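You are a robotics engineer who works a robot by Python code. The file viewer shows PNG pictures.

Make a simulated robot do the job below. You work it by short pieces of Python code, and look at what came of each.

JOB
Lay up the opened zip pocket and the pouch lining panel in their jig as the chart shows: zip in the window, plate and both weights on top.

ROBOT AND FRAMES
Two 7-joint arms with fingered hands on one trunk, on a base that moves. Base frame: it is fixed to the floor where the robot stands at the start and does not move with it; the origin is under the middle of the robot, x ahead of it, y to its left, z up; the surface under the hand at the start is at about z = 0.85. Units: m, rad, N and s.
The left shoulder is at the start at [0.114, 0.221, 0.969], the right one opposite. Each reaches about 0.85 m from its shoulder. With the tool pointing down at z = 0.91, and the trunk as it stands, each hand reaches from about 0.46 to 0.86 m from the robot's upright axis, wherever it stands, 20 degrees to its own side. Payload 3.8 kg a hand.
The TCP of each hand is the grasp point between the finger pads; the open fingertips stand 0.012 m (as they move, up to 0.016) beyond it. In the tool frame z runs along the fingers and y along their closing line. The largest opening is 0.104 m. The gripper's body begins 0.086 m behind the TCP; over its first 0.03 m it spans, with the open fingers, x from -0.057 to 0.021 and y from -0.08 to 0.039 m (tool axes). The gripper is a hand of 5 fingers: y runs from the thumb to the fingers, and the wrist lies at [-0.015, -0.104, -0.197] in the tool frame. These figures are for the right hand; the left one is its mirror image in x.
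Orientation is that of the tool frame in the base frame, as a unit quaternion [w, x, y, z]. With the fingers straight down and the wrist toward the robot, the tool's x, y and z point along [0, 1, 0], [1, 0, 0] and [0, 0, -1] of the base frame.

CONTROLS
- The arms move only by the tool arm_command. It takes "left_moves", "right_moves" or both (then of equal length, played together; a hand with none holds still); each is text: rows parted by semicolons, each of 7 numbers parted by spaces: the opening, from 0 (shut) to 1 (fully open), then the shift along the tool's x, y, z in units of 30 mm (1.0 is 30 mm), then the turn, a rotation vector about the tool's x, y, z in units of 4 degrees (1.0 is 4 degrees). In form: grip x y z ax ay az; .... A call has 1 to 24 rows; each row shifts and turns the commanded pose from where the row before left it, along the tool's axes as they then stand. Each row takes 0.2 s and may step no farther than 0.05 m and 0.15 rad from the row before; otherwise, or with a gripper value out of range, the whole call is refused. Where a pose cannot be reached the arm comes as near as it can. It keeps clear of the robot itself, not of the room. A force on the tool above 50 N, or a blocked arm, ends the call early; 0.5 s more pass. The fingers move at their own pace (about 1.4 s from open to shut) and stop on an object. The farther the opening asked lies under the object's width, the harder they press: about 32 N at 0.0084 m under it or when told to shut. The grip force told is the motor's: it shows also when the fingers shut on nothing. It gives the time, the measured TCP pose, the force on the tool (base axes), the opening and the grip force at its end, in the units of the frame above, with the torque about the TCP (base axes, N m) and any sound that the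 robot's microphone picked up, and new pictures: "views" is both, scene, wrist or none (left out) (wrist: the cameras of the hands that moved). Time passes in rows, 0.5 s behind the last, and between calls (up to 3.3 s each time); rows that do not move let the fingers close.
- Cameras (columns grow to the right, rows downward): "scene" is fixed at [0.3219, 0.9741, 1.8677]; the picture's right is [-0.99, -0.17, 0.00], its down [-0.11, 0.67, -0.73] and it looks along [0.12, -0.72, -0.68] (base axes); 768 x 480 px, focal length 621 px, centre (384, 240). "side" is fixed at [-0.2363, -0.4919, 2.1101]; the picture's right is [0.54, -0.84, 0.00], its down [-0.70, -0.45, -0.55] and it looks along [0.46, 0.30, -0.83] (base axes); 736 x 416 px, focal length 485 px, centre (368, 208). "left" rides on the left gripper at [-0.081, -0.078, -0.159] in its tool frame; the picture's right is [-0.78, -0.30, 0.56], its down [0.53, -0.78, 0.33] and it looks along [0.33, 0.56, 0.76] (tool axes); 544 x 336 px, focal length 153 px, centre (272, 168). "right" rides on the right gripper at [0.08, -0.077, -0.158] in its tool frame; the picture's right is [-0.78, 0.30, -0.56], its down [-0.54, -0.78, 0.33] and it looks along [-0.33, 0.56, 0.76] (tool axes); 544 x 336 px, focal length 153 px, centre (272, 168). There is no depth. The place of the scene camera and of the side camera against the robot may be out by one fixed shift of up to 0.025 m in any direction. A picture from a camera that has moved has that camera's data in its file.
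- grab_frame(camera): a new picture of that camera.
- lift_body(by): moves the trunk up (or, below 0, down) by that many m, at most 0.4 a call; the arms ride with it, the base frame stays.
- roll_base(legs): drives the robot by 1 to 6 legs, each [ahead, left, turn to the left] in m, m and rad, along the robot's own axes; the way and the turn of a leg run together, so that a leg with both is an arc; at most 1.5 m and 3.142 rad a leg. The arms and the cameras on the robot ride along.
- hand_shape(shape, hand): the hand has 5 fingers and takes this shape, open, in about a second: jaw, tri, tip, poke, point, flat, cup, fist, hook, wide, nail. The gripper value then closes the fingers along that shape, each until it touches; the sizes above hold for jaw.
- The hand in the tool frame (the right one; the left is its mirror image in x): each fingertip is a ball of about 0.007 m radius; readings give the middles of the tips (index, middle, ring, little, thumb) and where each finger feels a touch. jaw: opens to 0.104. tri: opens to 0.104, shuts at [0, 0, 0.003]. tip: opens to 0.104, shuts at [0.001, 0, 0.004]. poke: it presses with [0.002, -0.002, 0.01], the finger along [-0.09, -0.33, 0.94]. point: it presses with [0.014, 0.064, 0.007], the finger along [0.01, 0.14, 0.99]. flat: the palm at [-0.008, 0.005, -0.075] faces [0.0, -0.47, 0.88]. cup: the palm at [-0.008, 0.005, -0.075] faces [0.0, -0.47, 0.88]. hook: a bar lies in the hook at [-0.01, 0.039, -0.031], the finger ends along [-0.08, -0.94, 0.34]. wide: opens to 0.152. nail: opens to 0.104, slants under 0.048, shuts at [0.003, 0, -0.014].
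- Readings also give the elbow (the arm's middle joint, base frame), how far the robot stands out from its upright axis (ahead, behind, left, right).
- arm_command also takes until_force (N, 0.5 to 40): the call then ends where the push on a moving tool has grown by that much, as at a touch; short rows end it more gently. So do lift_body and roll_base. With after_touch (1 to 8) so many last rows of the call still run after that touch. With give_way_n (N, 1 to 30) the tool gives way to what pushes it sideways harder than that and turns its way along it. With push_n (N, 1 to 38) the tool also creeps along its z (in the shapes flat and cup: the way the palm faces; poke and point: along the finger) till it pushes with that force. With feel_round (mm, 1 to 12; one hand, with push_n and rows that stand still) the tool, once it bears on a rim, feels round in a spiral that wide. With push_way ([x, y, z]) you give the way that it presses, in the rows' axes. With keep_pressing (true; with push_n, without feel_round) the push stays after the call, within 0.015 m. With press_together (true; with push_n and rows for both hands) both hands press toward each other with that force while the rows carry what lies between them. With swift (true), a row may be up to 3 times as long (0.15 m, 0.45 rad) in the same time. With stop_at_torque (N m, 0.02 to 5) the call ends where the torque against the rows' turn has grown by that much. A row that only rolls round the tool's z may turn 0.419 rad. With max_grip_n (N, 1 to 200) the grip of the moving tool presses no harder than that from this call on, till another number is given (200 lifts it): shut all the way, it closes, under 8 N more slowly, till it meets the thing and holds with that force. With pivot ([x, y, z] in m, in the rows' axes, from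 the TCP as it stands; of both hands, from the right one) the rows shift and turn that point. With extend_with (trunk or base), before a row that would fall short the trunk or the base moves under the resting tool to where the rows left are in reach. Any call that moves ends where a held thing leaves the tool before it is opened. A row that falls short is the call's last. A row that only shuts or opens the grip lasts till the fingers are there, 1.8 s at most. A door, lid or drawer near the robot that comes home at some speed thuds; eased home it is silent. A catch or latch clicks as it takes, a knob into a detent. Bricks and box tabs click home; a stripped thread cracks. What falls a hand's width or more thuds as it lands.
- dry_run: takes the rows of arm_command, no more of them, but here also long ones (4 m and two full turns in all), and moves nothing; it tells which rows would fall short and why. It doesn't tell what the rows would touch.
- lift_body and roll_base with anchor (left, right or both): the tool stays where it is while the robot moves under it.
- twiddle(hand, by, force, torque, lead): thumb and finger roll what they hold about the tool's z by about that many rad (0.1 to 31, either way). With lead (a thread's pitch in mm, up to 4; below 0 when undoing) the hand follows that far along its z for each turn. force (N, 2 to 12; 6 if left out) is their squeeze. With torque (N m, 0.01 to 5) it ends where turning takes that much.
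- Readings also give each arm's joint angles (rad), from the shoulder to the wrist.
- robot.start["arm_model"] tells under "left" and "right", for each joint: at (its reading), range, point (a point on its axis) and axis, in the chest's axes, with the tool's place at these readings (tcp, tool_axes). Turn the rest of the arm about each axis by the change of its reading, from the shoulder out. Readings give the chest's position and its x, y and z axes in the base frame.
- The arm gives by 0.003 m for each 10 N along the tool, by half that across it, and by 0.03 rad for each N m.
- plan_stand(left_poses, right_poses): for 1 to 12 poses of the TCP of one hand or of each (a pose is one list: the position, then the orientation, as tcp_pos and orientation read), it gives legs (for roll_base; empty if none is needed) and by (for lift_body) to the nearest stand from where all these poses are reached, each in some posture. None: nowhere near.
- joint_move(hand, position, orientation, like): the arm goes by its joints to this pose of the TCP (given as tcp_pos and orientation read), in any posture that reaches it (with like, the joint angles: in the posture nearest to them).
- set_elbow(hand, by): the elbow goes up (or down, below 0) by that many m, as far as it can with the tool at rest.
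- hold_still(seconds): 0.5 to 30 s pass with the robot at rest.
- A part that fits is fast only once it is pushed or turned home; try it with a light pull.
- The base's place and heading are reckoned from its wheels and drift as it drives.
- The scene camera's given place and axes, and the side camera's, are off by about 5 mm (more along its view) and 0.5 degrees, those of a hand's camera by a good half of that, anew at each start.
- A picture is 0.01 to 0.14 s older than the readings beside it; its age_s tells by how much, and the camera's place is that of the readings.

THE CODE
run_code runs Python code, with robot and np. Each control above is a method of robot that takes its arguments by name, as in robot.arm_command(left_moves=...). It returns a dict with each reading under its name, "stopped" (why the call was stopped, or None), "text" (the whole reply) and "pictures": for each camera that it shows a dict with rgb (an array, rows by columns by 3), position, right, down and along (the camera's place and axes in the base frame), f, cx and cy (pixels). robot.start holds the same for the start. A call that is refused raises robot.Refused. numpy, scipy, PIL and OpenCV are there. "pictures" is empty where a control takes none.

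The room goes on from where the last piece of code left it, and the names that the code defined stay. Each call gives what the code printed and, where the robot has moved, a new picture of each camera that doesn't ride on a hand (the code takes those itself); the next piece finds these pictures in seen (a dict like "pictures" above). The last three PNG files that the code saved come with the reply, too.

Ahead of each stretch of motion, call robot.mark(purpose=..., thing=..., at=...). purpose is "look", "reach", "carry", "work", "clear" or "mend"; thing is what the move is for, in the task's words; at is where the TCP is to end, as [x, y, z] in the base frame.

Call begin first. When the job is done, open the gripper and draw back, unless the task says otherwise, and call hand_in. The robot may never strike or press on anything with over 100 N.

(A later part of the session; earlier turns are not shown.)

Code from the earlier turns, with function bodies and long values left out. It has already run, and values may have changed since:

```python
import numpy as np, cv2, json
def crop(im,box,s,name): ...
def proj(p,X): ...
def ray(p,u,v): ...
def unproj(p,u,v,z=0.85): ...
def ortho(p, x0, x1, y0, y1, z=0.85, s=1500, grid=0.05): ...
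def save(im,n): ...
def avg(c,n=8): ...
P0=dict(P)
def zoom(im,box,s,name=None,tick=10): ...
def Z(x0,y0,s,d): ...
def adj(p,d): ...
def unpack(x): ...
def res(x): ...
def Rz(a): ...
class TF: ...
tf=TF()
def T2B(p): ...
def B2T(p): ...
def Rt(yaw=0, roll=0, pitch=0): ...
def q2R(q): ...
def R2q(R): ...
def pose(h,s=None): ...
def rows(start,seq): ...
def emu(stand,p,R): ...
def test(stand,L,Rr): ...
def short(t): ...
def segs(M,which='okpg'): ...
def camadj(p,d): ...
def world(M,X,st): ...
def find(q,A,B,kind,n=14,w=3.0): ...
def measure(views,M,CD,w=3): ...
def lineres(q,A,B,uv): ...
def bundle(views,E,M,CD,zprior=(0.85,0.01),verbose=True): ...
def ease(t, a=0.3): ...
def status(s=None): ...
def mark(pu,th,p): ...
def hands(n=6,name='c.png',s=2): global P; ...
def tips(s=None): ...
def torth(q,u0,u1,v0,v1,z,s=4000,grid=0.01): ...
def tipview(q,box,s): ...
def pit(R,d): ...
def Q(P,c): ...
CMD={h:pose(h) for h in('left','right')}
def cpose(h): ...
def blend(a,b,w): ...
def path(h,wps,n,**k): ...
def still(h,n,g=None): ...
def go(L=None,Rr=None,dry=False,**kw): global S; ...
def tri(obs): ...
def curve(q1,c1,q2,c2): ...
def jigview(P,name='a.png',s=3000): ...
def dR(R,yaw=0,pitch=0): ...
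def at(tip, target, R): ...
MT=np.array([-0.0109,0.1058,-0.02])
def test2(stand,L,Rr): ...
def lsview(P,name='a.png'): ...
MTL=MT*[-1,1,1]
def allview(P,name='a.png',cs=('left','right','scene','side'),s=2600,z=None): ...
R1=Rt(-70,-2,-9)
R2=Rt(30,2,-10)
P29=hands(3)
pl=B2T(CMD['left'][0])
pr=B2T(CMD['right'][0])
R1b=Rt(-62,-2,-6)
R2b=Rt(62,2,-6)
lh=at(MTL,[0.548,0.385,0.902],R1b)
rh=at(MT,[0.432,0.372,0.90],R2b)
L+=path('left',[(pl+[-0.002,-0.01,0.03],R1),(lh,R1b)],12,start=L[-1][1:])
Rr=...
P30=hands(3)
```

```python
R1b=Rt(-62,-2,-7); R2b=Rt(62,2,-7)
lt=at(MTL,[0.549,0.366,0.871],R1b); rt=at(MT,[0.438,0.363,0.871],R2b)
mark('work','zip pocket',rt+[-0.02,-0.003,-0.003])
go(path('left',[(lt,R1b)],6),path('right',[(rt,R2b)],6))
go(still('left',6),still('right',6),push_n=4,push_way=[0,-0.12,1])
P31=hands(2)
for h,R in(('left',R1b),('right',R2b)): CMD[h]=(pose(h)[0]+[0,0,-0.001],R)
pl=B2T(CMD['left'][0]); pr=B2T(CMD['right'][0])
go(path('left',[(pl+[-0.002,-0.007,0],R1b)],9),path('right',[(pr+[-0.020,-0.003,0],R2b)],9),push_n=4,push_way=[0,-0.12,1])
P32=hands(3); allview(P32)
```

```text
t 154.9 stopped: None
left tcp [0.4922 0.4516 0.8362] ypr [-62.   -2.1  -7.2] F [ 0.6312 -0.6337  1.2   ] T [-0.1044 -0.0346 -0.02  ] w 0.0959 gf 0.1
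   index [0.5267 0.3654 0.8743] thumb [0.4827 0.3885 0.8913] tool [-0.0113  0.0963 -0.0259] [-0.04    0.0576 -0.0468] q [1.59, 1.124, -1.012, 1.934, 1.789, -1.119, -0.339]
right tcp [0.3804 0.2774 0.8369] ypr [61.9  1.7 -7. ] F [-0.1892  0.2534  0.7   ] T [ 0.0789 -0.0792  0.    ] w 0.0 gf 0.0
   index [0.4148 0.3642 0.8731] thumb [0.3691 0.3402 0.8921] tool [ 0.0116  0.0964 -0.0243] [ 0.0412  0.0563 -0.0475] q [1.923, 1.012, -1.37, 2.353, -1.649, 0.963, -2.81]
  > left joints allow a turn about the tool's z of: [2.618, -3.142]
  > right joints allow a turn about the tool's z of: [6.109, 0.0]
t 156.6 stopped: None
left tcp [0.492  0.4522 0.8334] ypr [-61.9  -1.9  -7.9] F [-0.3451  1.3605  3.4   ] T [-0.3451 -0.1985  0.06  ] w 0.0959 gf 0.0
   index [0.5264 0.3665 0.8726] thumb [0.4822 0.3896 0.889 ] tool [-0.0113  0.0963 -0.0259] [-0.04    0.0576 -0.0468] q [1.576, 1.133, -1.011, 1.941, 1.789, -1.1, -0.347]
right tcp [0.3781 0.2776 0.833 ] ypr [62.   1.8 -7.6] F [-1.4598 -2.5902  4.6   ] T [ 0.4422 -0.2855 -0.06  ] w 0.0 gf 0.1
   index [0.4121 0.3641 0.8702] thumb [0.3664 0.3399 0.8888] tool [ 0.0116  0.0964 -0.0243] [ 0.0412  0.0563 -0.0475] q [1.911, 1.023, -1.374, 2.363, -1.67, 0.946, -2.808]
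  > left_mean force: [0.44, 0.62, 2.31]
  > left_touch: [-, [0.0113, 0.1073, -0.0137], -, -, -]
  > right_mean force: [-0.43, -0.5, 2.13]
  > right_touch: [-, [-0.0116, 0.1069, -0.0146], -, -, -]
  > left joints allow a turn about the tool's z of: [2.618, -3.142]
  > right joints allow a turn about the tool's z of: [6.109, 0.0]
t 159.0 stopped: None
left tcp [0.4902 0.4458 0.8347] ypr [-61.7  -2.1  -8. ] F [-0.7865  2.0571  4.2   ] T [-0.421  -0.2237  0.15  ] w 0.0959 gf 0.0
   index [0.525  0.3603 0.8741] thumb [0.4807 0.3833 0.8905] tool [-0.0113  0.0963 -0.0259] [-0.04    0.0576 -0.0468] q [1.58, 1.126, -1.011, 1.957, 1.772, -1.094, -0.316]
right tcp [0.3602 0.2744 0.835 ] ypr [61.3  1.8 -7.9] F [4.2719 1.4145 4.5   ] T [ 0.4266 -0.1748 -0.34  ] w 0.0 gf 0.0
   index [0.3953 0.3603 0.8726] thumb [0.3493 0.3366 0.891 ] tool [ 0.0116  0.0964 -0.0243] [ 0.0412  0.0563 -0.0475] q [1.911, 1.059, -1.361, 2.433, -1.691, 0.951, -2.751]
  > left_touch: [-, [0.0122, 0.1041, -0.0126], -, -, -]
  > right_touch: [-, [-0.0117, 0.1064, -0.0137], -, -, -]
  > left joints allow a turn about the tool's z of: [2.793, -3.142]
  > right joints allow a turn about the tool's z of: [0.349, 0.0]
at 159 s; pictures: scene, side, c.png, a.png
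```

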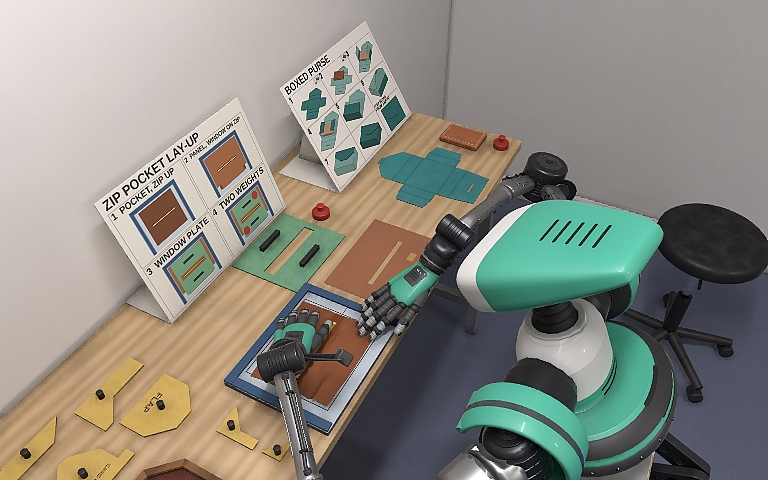

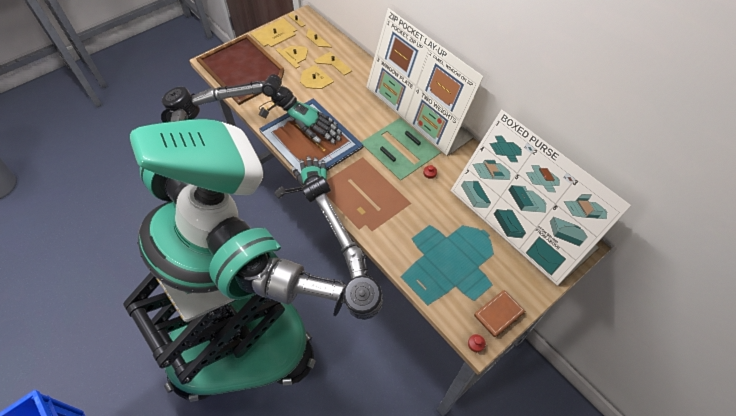

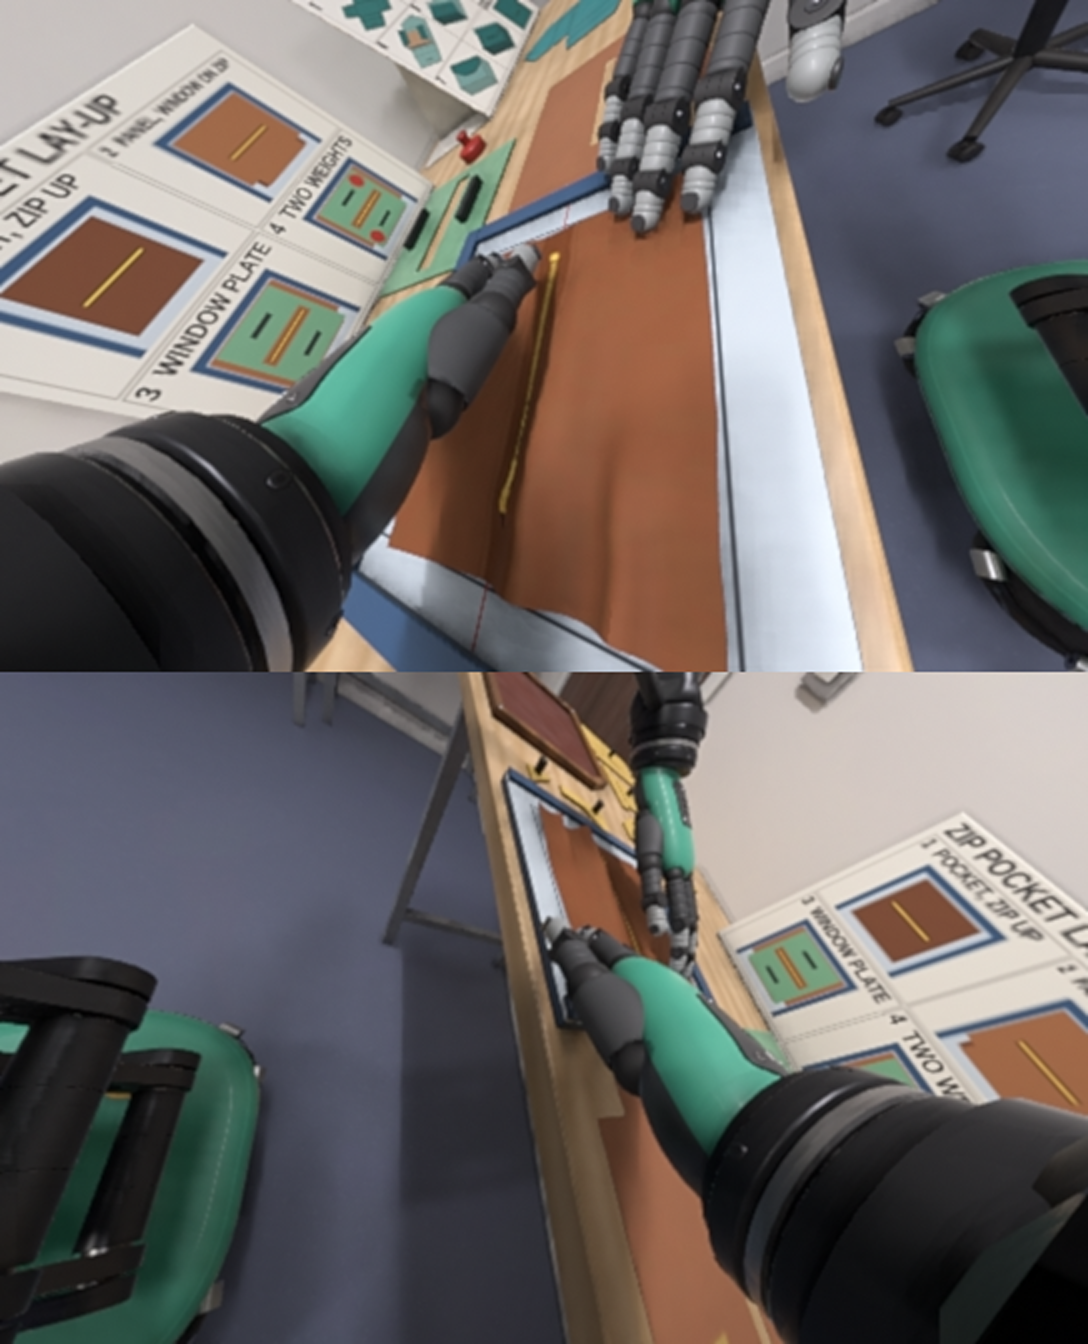

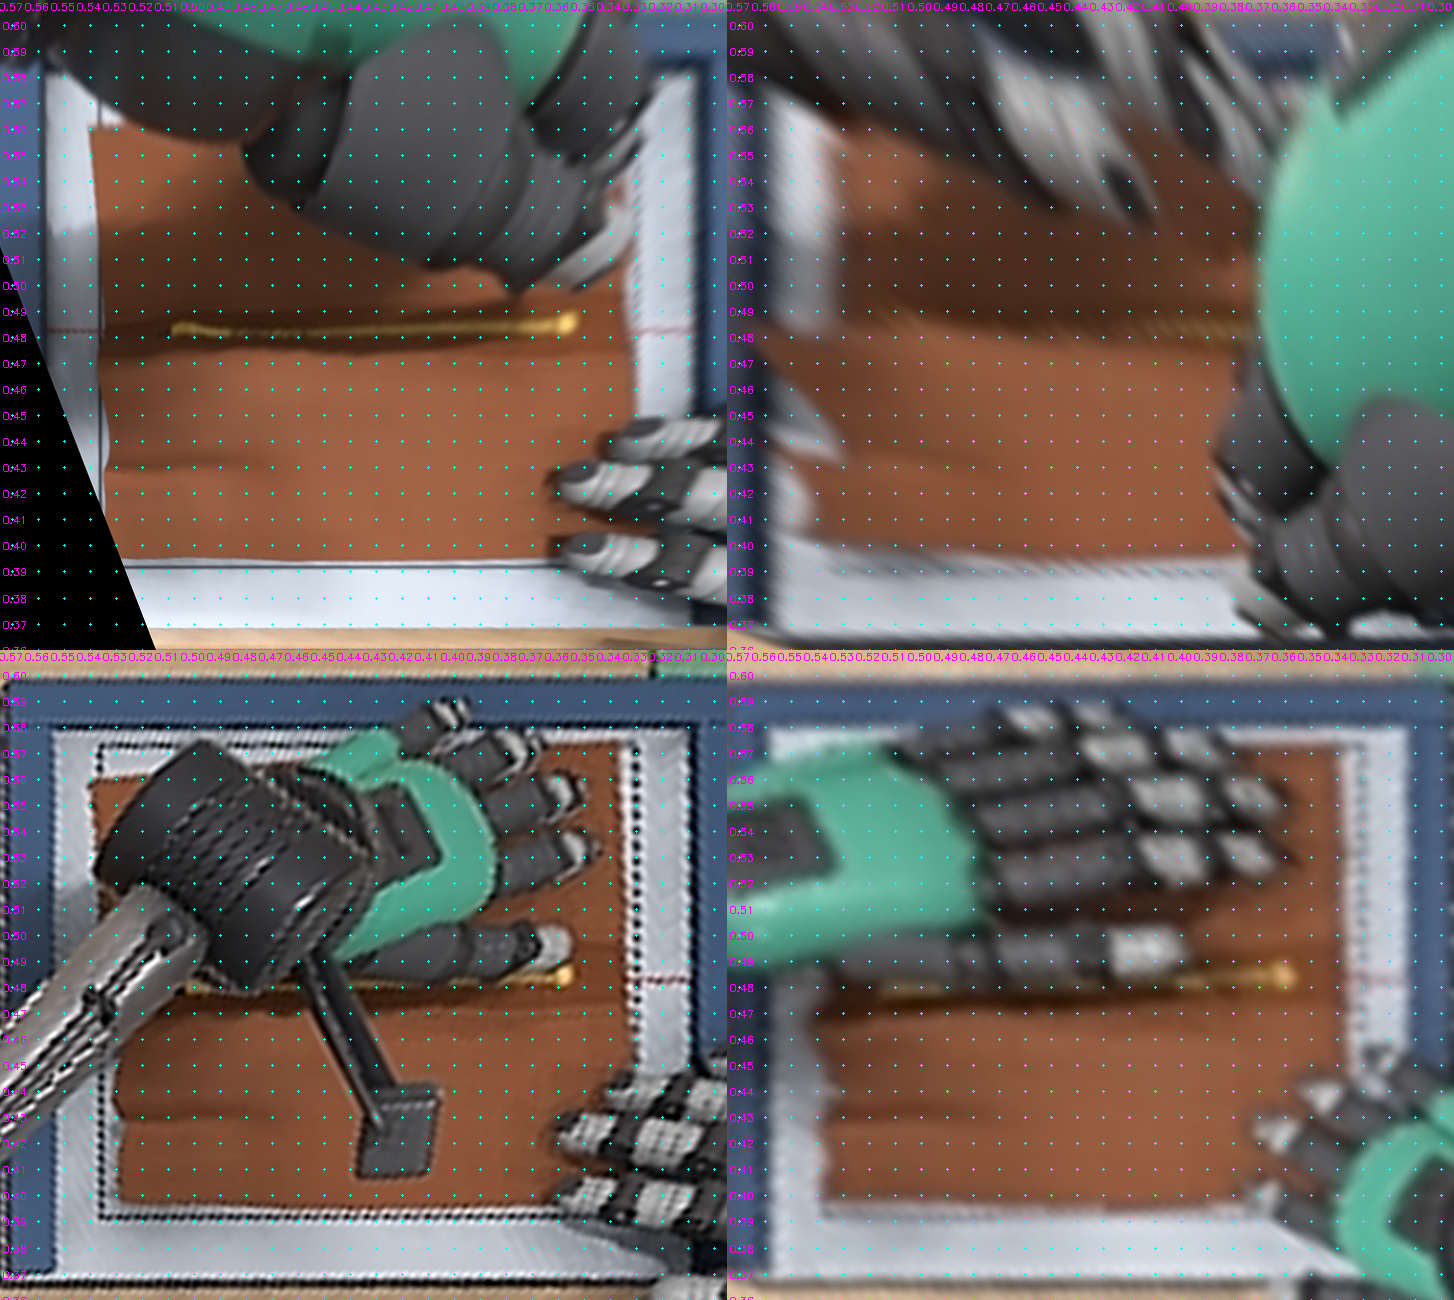

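```python
for h,R in(('left',R1b),('right',R2b)): CMD[h]=(pose(h)[0],R)
pl=B2T(CMD['left'][0]); pr=B2T(CMD['right'][0])
mark('work','zip pocket',pl+[0,-0.004,0])
def rotabout(h,tip,deg,d):
    p,R=CMD[h]; c=p+R@tip; A=Rz(np.radians(deg)); return (B2T(c+A@(p-c))+d,A@R)
go(path('left',[rotabout('left',MTL,-1.5,[0,-0.004,0])],4),path('right',[rotabout('right',MT,-1.0,[0.001,-0.0005,0])],4))
S=robot.hold_still(seconds=20)
P33=hands(3); allview(P33,cs=('left','scene'),s=3000)
```

```text
t 160.3 stopped: None
left tcp [0.4913 0.4425 0.8357] ypr [-63.4  -1.7  -7.8] F [-1.4497  2.4695  3.4   ] T [-0.4147 -0.211   0.03  ] w 0.0959 gf 0.1
   index [0.5234 0.3558 0.8748] thumb [0.4797 0.38   0.8911] tool [-0.0113  0.0963 -0.0259] [-0.04    0.0576 -0.0468] q [1.583, 1.101, -1.011, 1.934, 1.78, -1.114, -0.347]
right tcp [0.3595 0.2742 0.8369] ypr [60.4  1.7 -8. ] F [ 2.4959 -1.175   6.4   ] T [ 0.5276 -0.2572 -0.35  ] w 0.0 gf 0.0
   index [0.3959 0.3594 0.8748] thumb [0.3494 0.3365 0.893 ] tool [ 0.0116  0.0964 -0.0243] [ 0.0412  0.0563 -0.0475] q [1.913, 1.059, -1.36, 2.442, -1.707, 0.953, -2.723]
  > left_touch: [-, [0.0101, 0.1049, -0.013], -, -, -]
  > left joints allow a turn about the tool's z of: [2.618, -3.142]
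  > right joints allow a turn about the tool's z of: [0.349, -0.175]
at 180 s; pictures: scene, side, c.png, a.png
```

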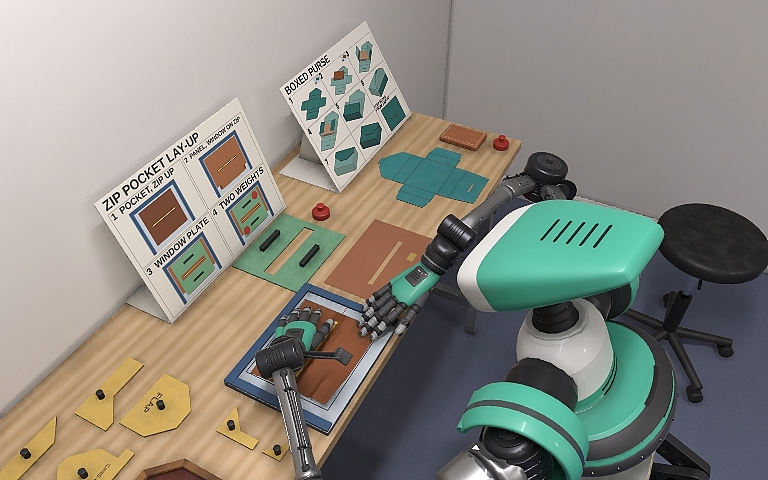

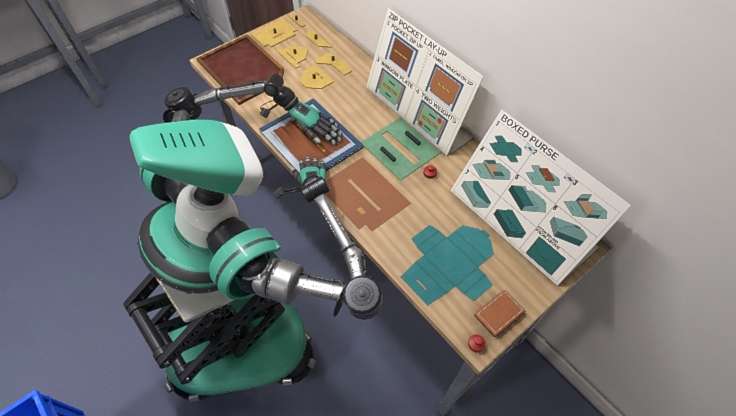

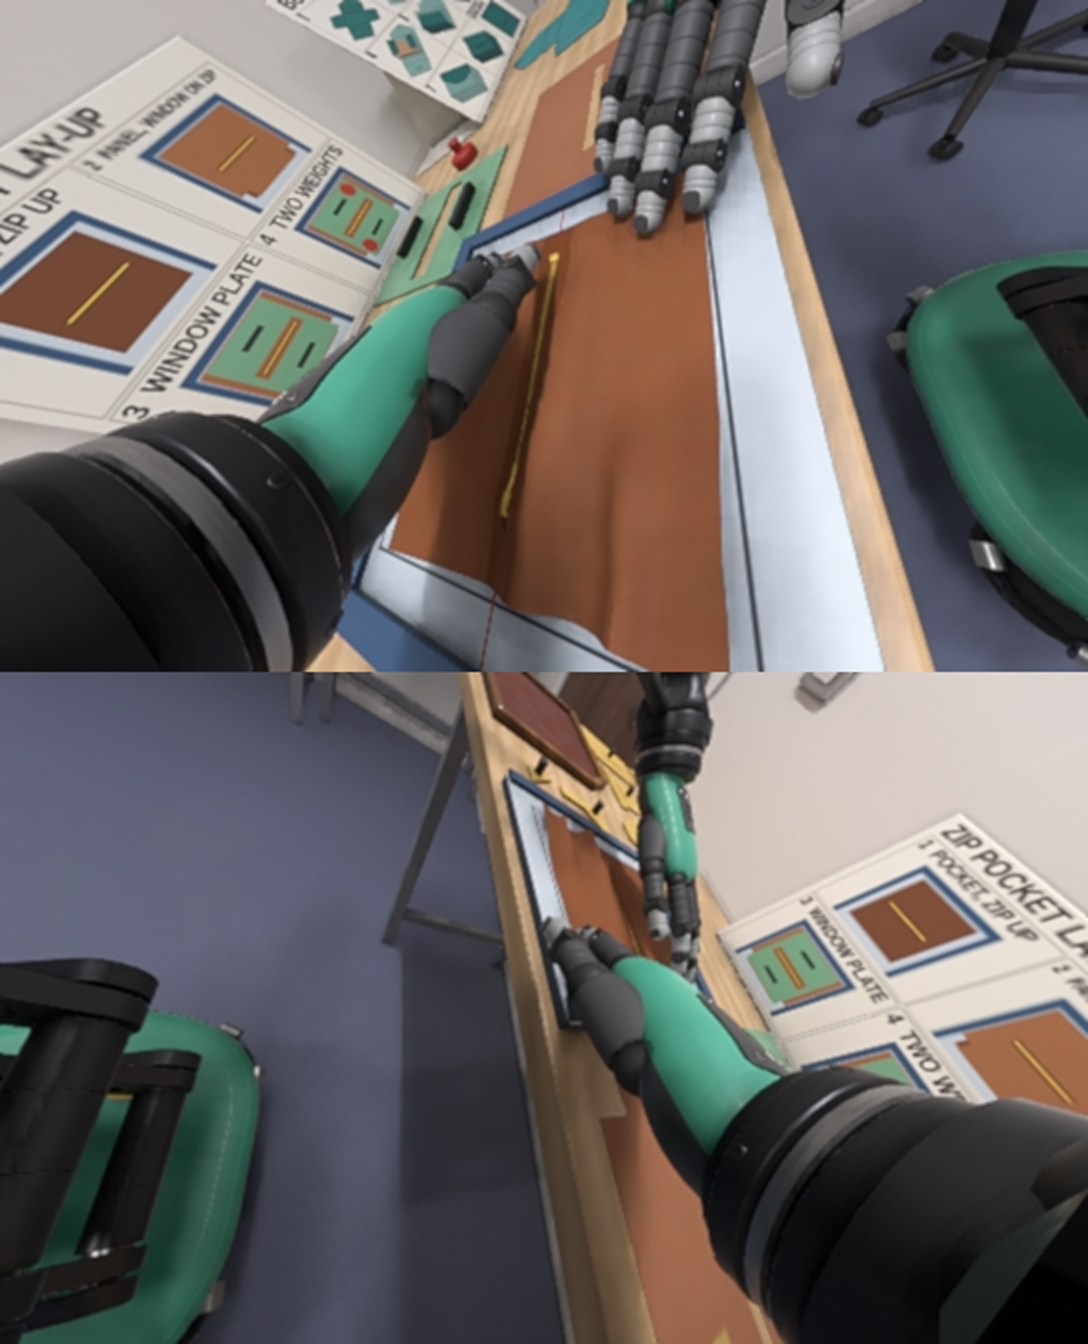

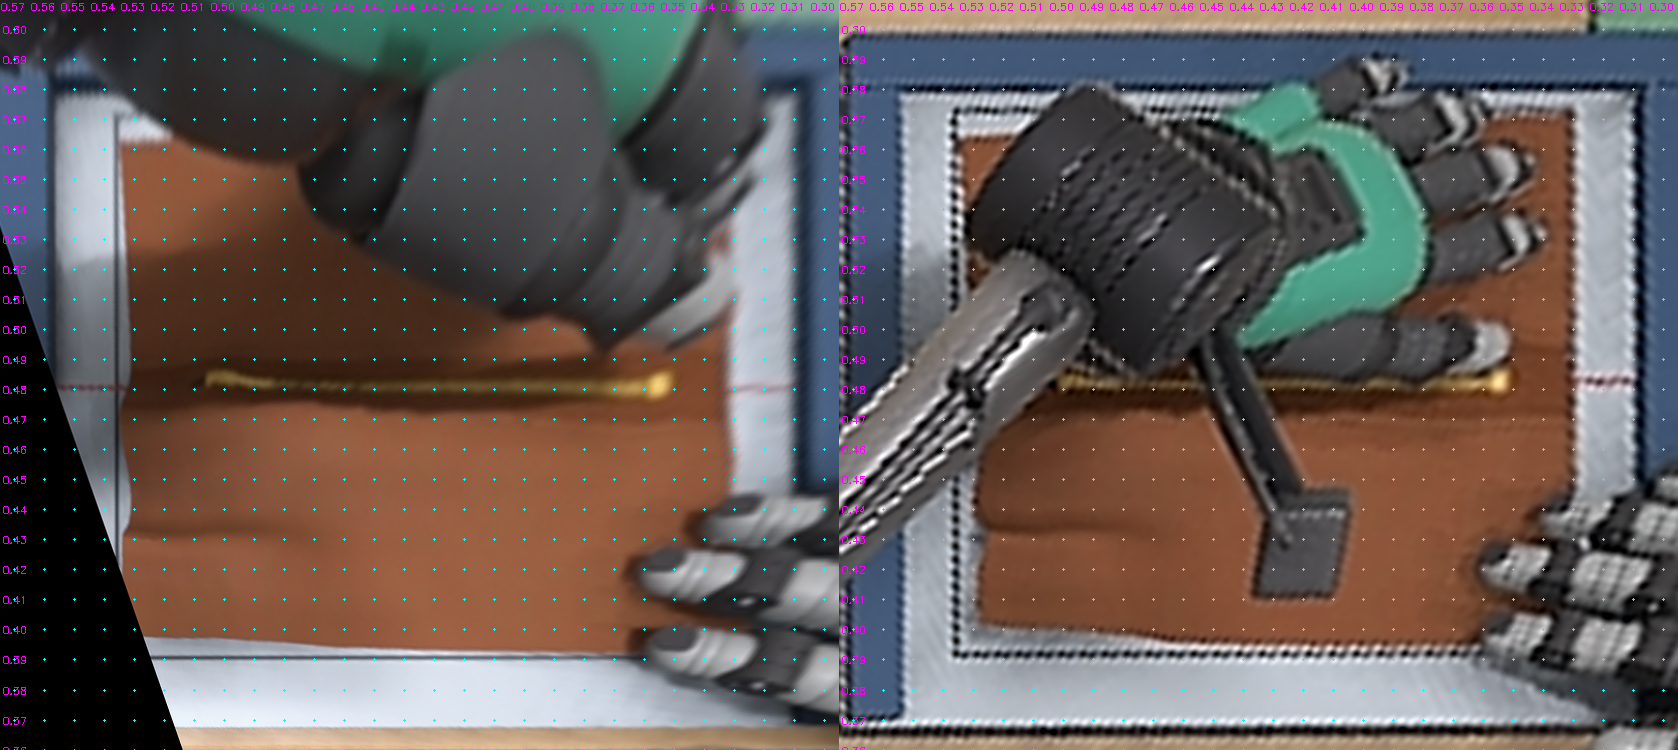

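```python
pl=B2T(CMD['left'][0]); pr=B2T(CMD['right'][0])
mark('clear','zip pocket',pl+[0,-0.02,0.06])
L=path('left',[(pl+[0,0.001,0.007],CMD['left'][1])],4,a=0.1); L+=path('left',[(pl+[0,0,0.03],CMD['left'][1]),(pl+[0.0,-0.01,0.075],Rt(-55,-2,-12))],7,start=L[-1][1:])
Rr=path('right',[(pr+[0.001,0,0.007],CMD['right'][1])],4,a=0.1); Rr+=path('right',[(pr+[0.008,-0.003,0.03],CMD['right'][1]),(pr+[0.06,-0.05,0.075],Rt(48,2,-12))],7,start=Rr[-1][1:])
go(L,Rr)
P34=hands(3); allview(P34)
```

```text
t 183.0 stopped: None
left tcp [0.4917 0.4341 0.9096] ypr [-54.9  -2.  -11.9] F [-0.4432 -0.2521  0.    ] T [-0.019  -0.0379  0.01  ] w 0.0959 gf 0.0
   index [0.5348 0.3558 0.9551] thumb [0.4875 0.3741 0.9686] tool [-0.0113  0.0963 -0.0259] [-0.04    0.0576 -0.0468] q [1.684, 1.103, -0.932, 1.986, 1.737, -1.138, -0.089]
right tcp [0.4178 0.2262 0.9081] ypr [ 48.4   1.8 -11.9] F [-0.4753 -0.4734  0.2   ] T [ 0.0159  0.0474 -0.02  ] w 0.0 gf 0.0
   index [0.4694 0.2997 0.9521] thumb [0.4184 0.2861 0.9675] tool [ 0.0116  0.0964 -0.0243] [ 0.0412  0.0563 -0.0475] q [1.99, 1.157, -1.225, 2.323, -1.587, 1.028, -2.716]
  > left joints allow a turn about the tool's z of: [2.793, -3.491]
  > right joints allow a turn about the tool's z of: [5.934, -0.175]
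at 183 s; pictures: scene, side, c.png, a.png
```

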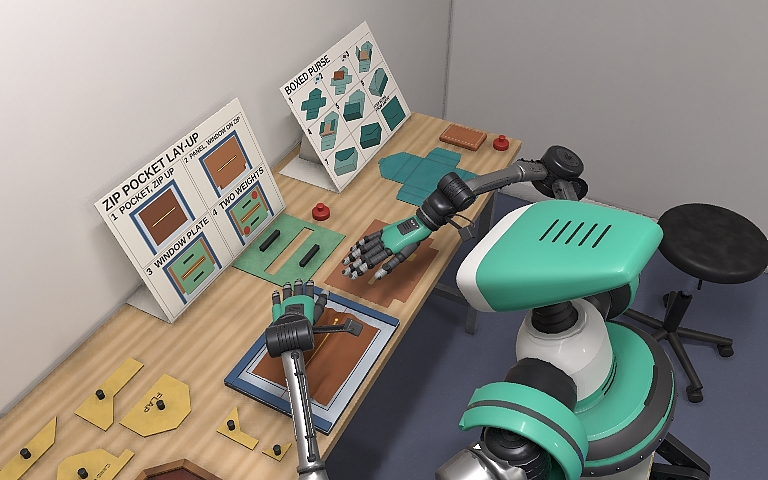

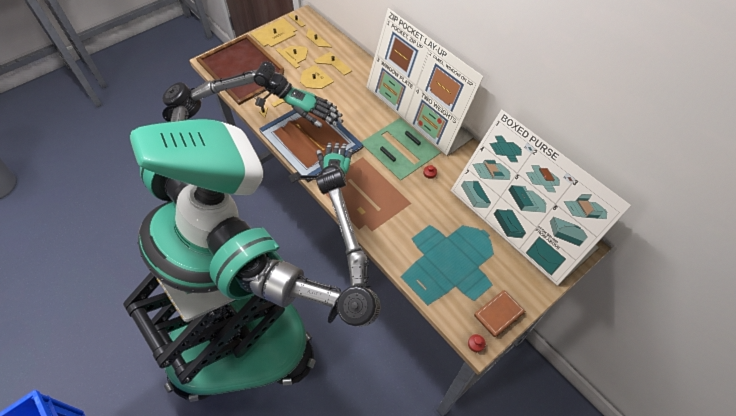

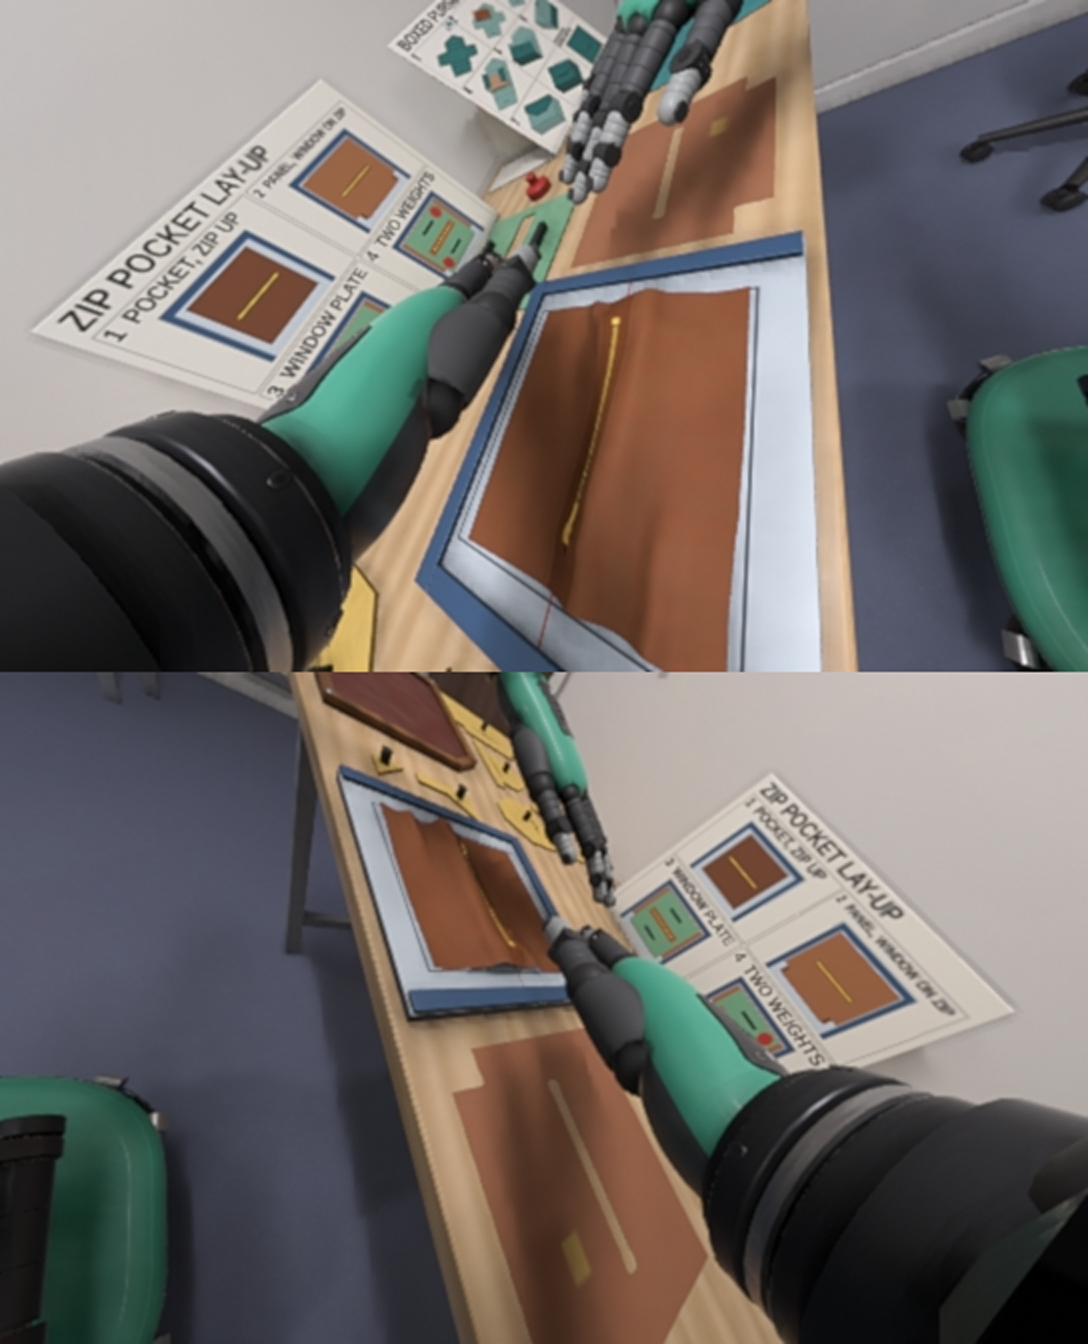

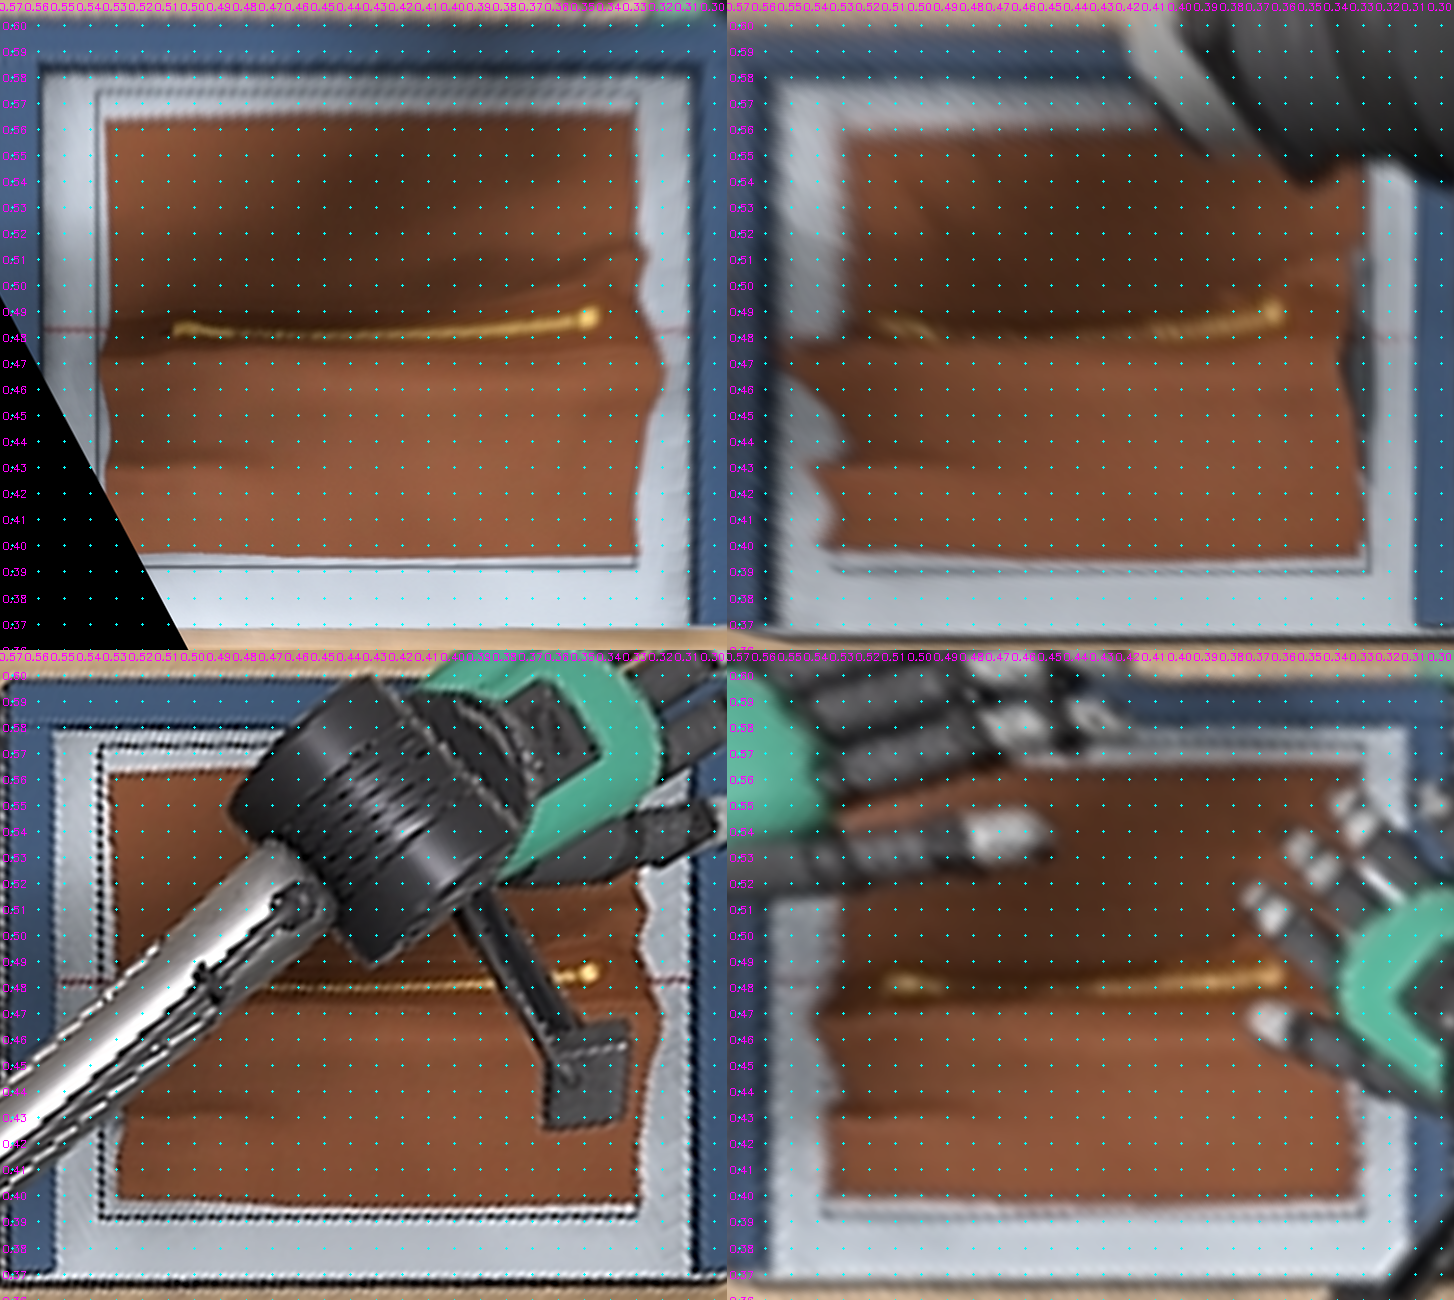

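```python
P35=hands(6)
save(cv2.resize(P35['scene']['rgb'],None,fx=2,fy=2,interpolation=cv2.INTER_CUBIC),'a.png')
save(cv2.resize(P35['side']['rgb'],None,fx=2,fy=2,interpolation=cv2.INTER_CUBIC),'b.png')
```

```text
at 183 s; pictures: c.png, a.png, b.png
```

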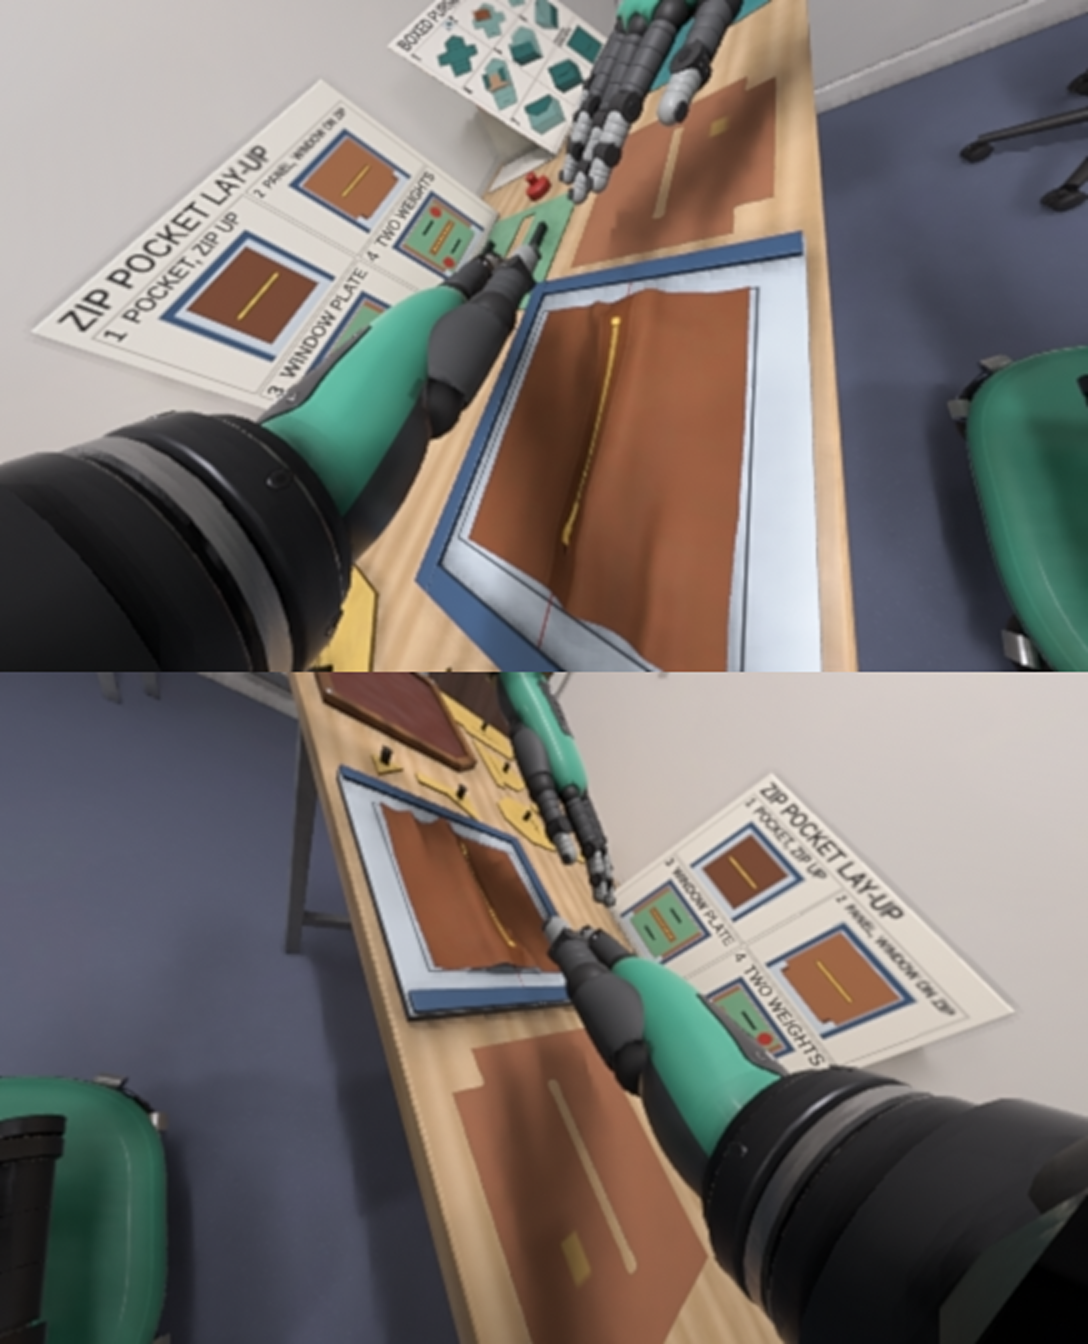

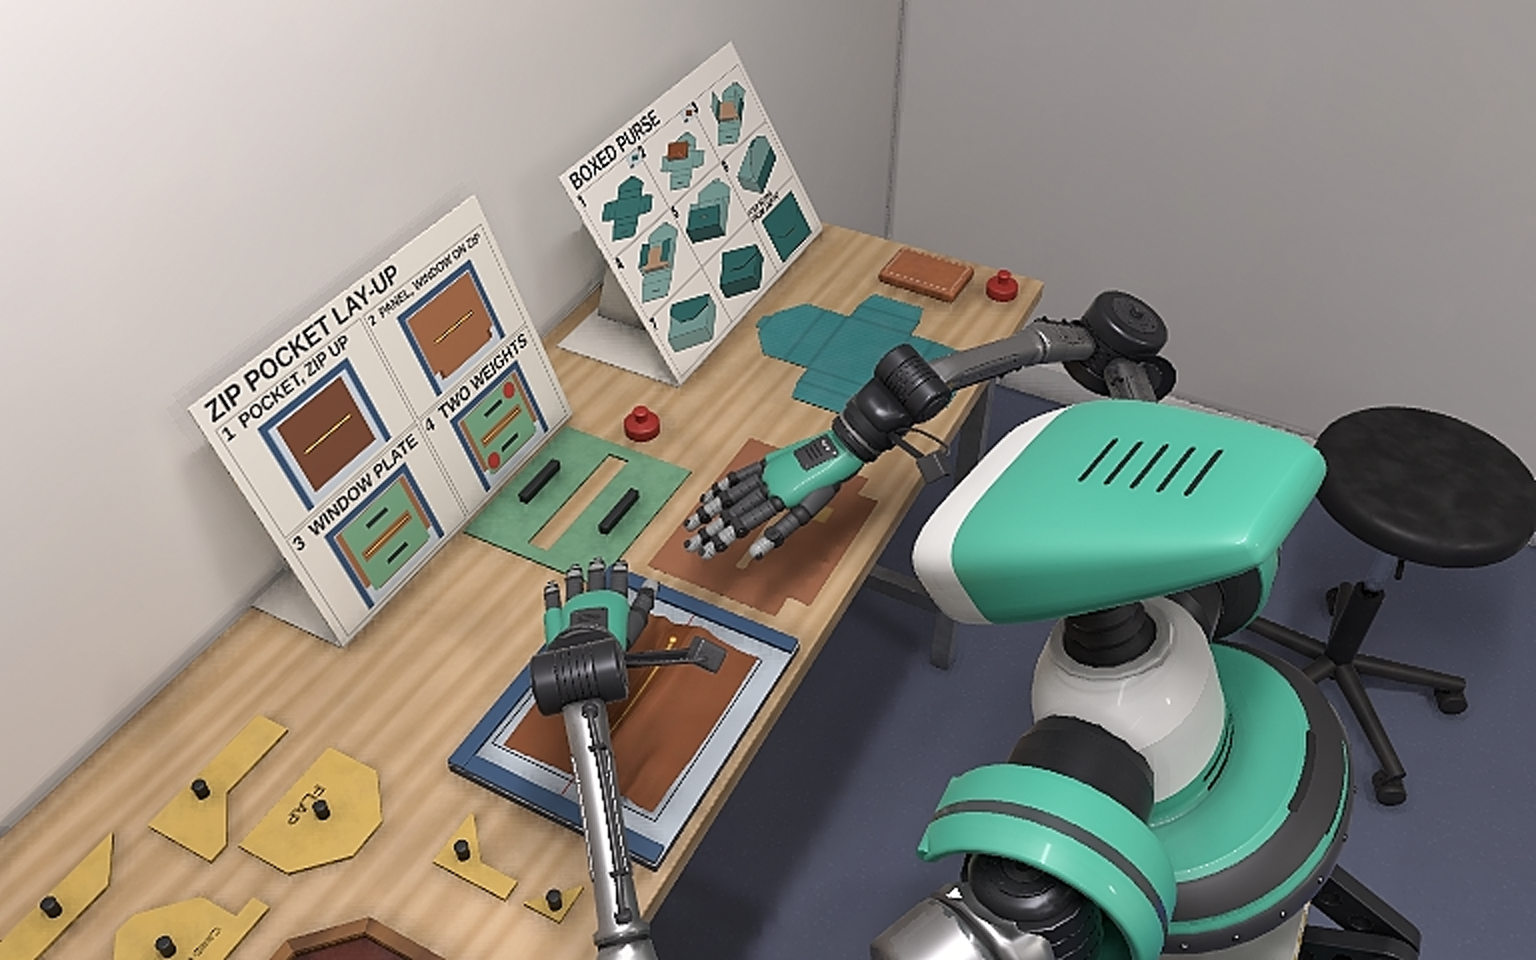

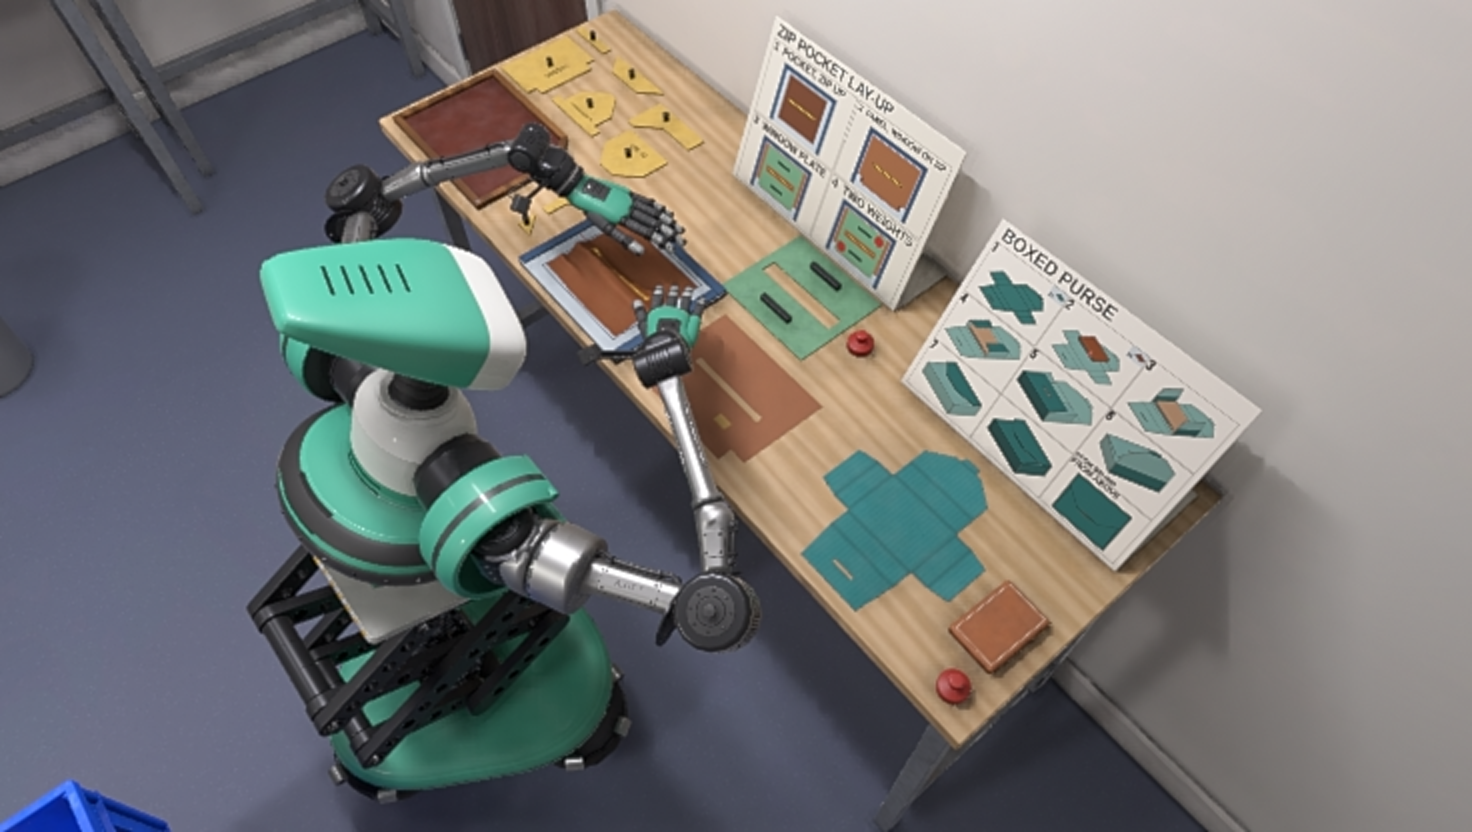

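```python
qs=Q(P35,'scene'); qd=Q(P35,'side')
for n,uv,z in [('hub',(670,333),0.08),('w1',(725,350),0.03),('w2',(693,395),0.03),('seat',(715,240),0.55),('seat',(715,240),0.65)]:
    print(n,B2T(unproj(qs,*uv,z)))
for z in (0.15,0.25,0.35):
    print('crate',z,B2T(unproj(qd,35,392,z)),B2T(unproj(qd,83,412,z)),B2T(unproj(qd,0,411,z)))
print('base',B2T([*S['robot x, y, heading'][:2],0]))
save(np.hstack([torth(Q(P0,c),0.34,0.60,0.0,0.30,0.851,2600) for c in('scene','side')]),'a.png')
save(np.hstack([torth(Q(P35,c),0.34,0.60,0.0,0.30,0.851,2600) for c in('left','right')]),'b.png')
```

```text
hub [-0.232  -0.6814  0.08  ]
w1 [-0.4263 -0.7406  0.03  ]
w2 [-0.3524 -0.492   0.03  ]
seat [-0.2269 -0.6636  0.55  ]
seat [-0.2084 -0.5345  0.65  ]
crate 0.15 [-0.7786  0.6121  0.15  ] [-0.6636  0.4245  0.15  ] [-0.9041  0.6264  0.15  ]
crate 0.25 [-0.7418  0.5531  0.25  ] [-0.6327  0.3751  0.25  ] [-0.8608  0.5667  0.25  ]
crate 0.35 [-0.7049  0.4942  0.35  ] [-0.6017  0.3258  0.35  ] [-0.8175  0.507   0.35  ]
base [-0.0573  0.2957  0.    ]
at 183 s; pictures: a.png, b.png
```

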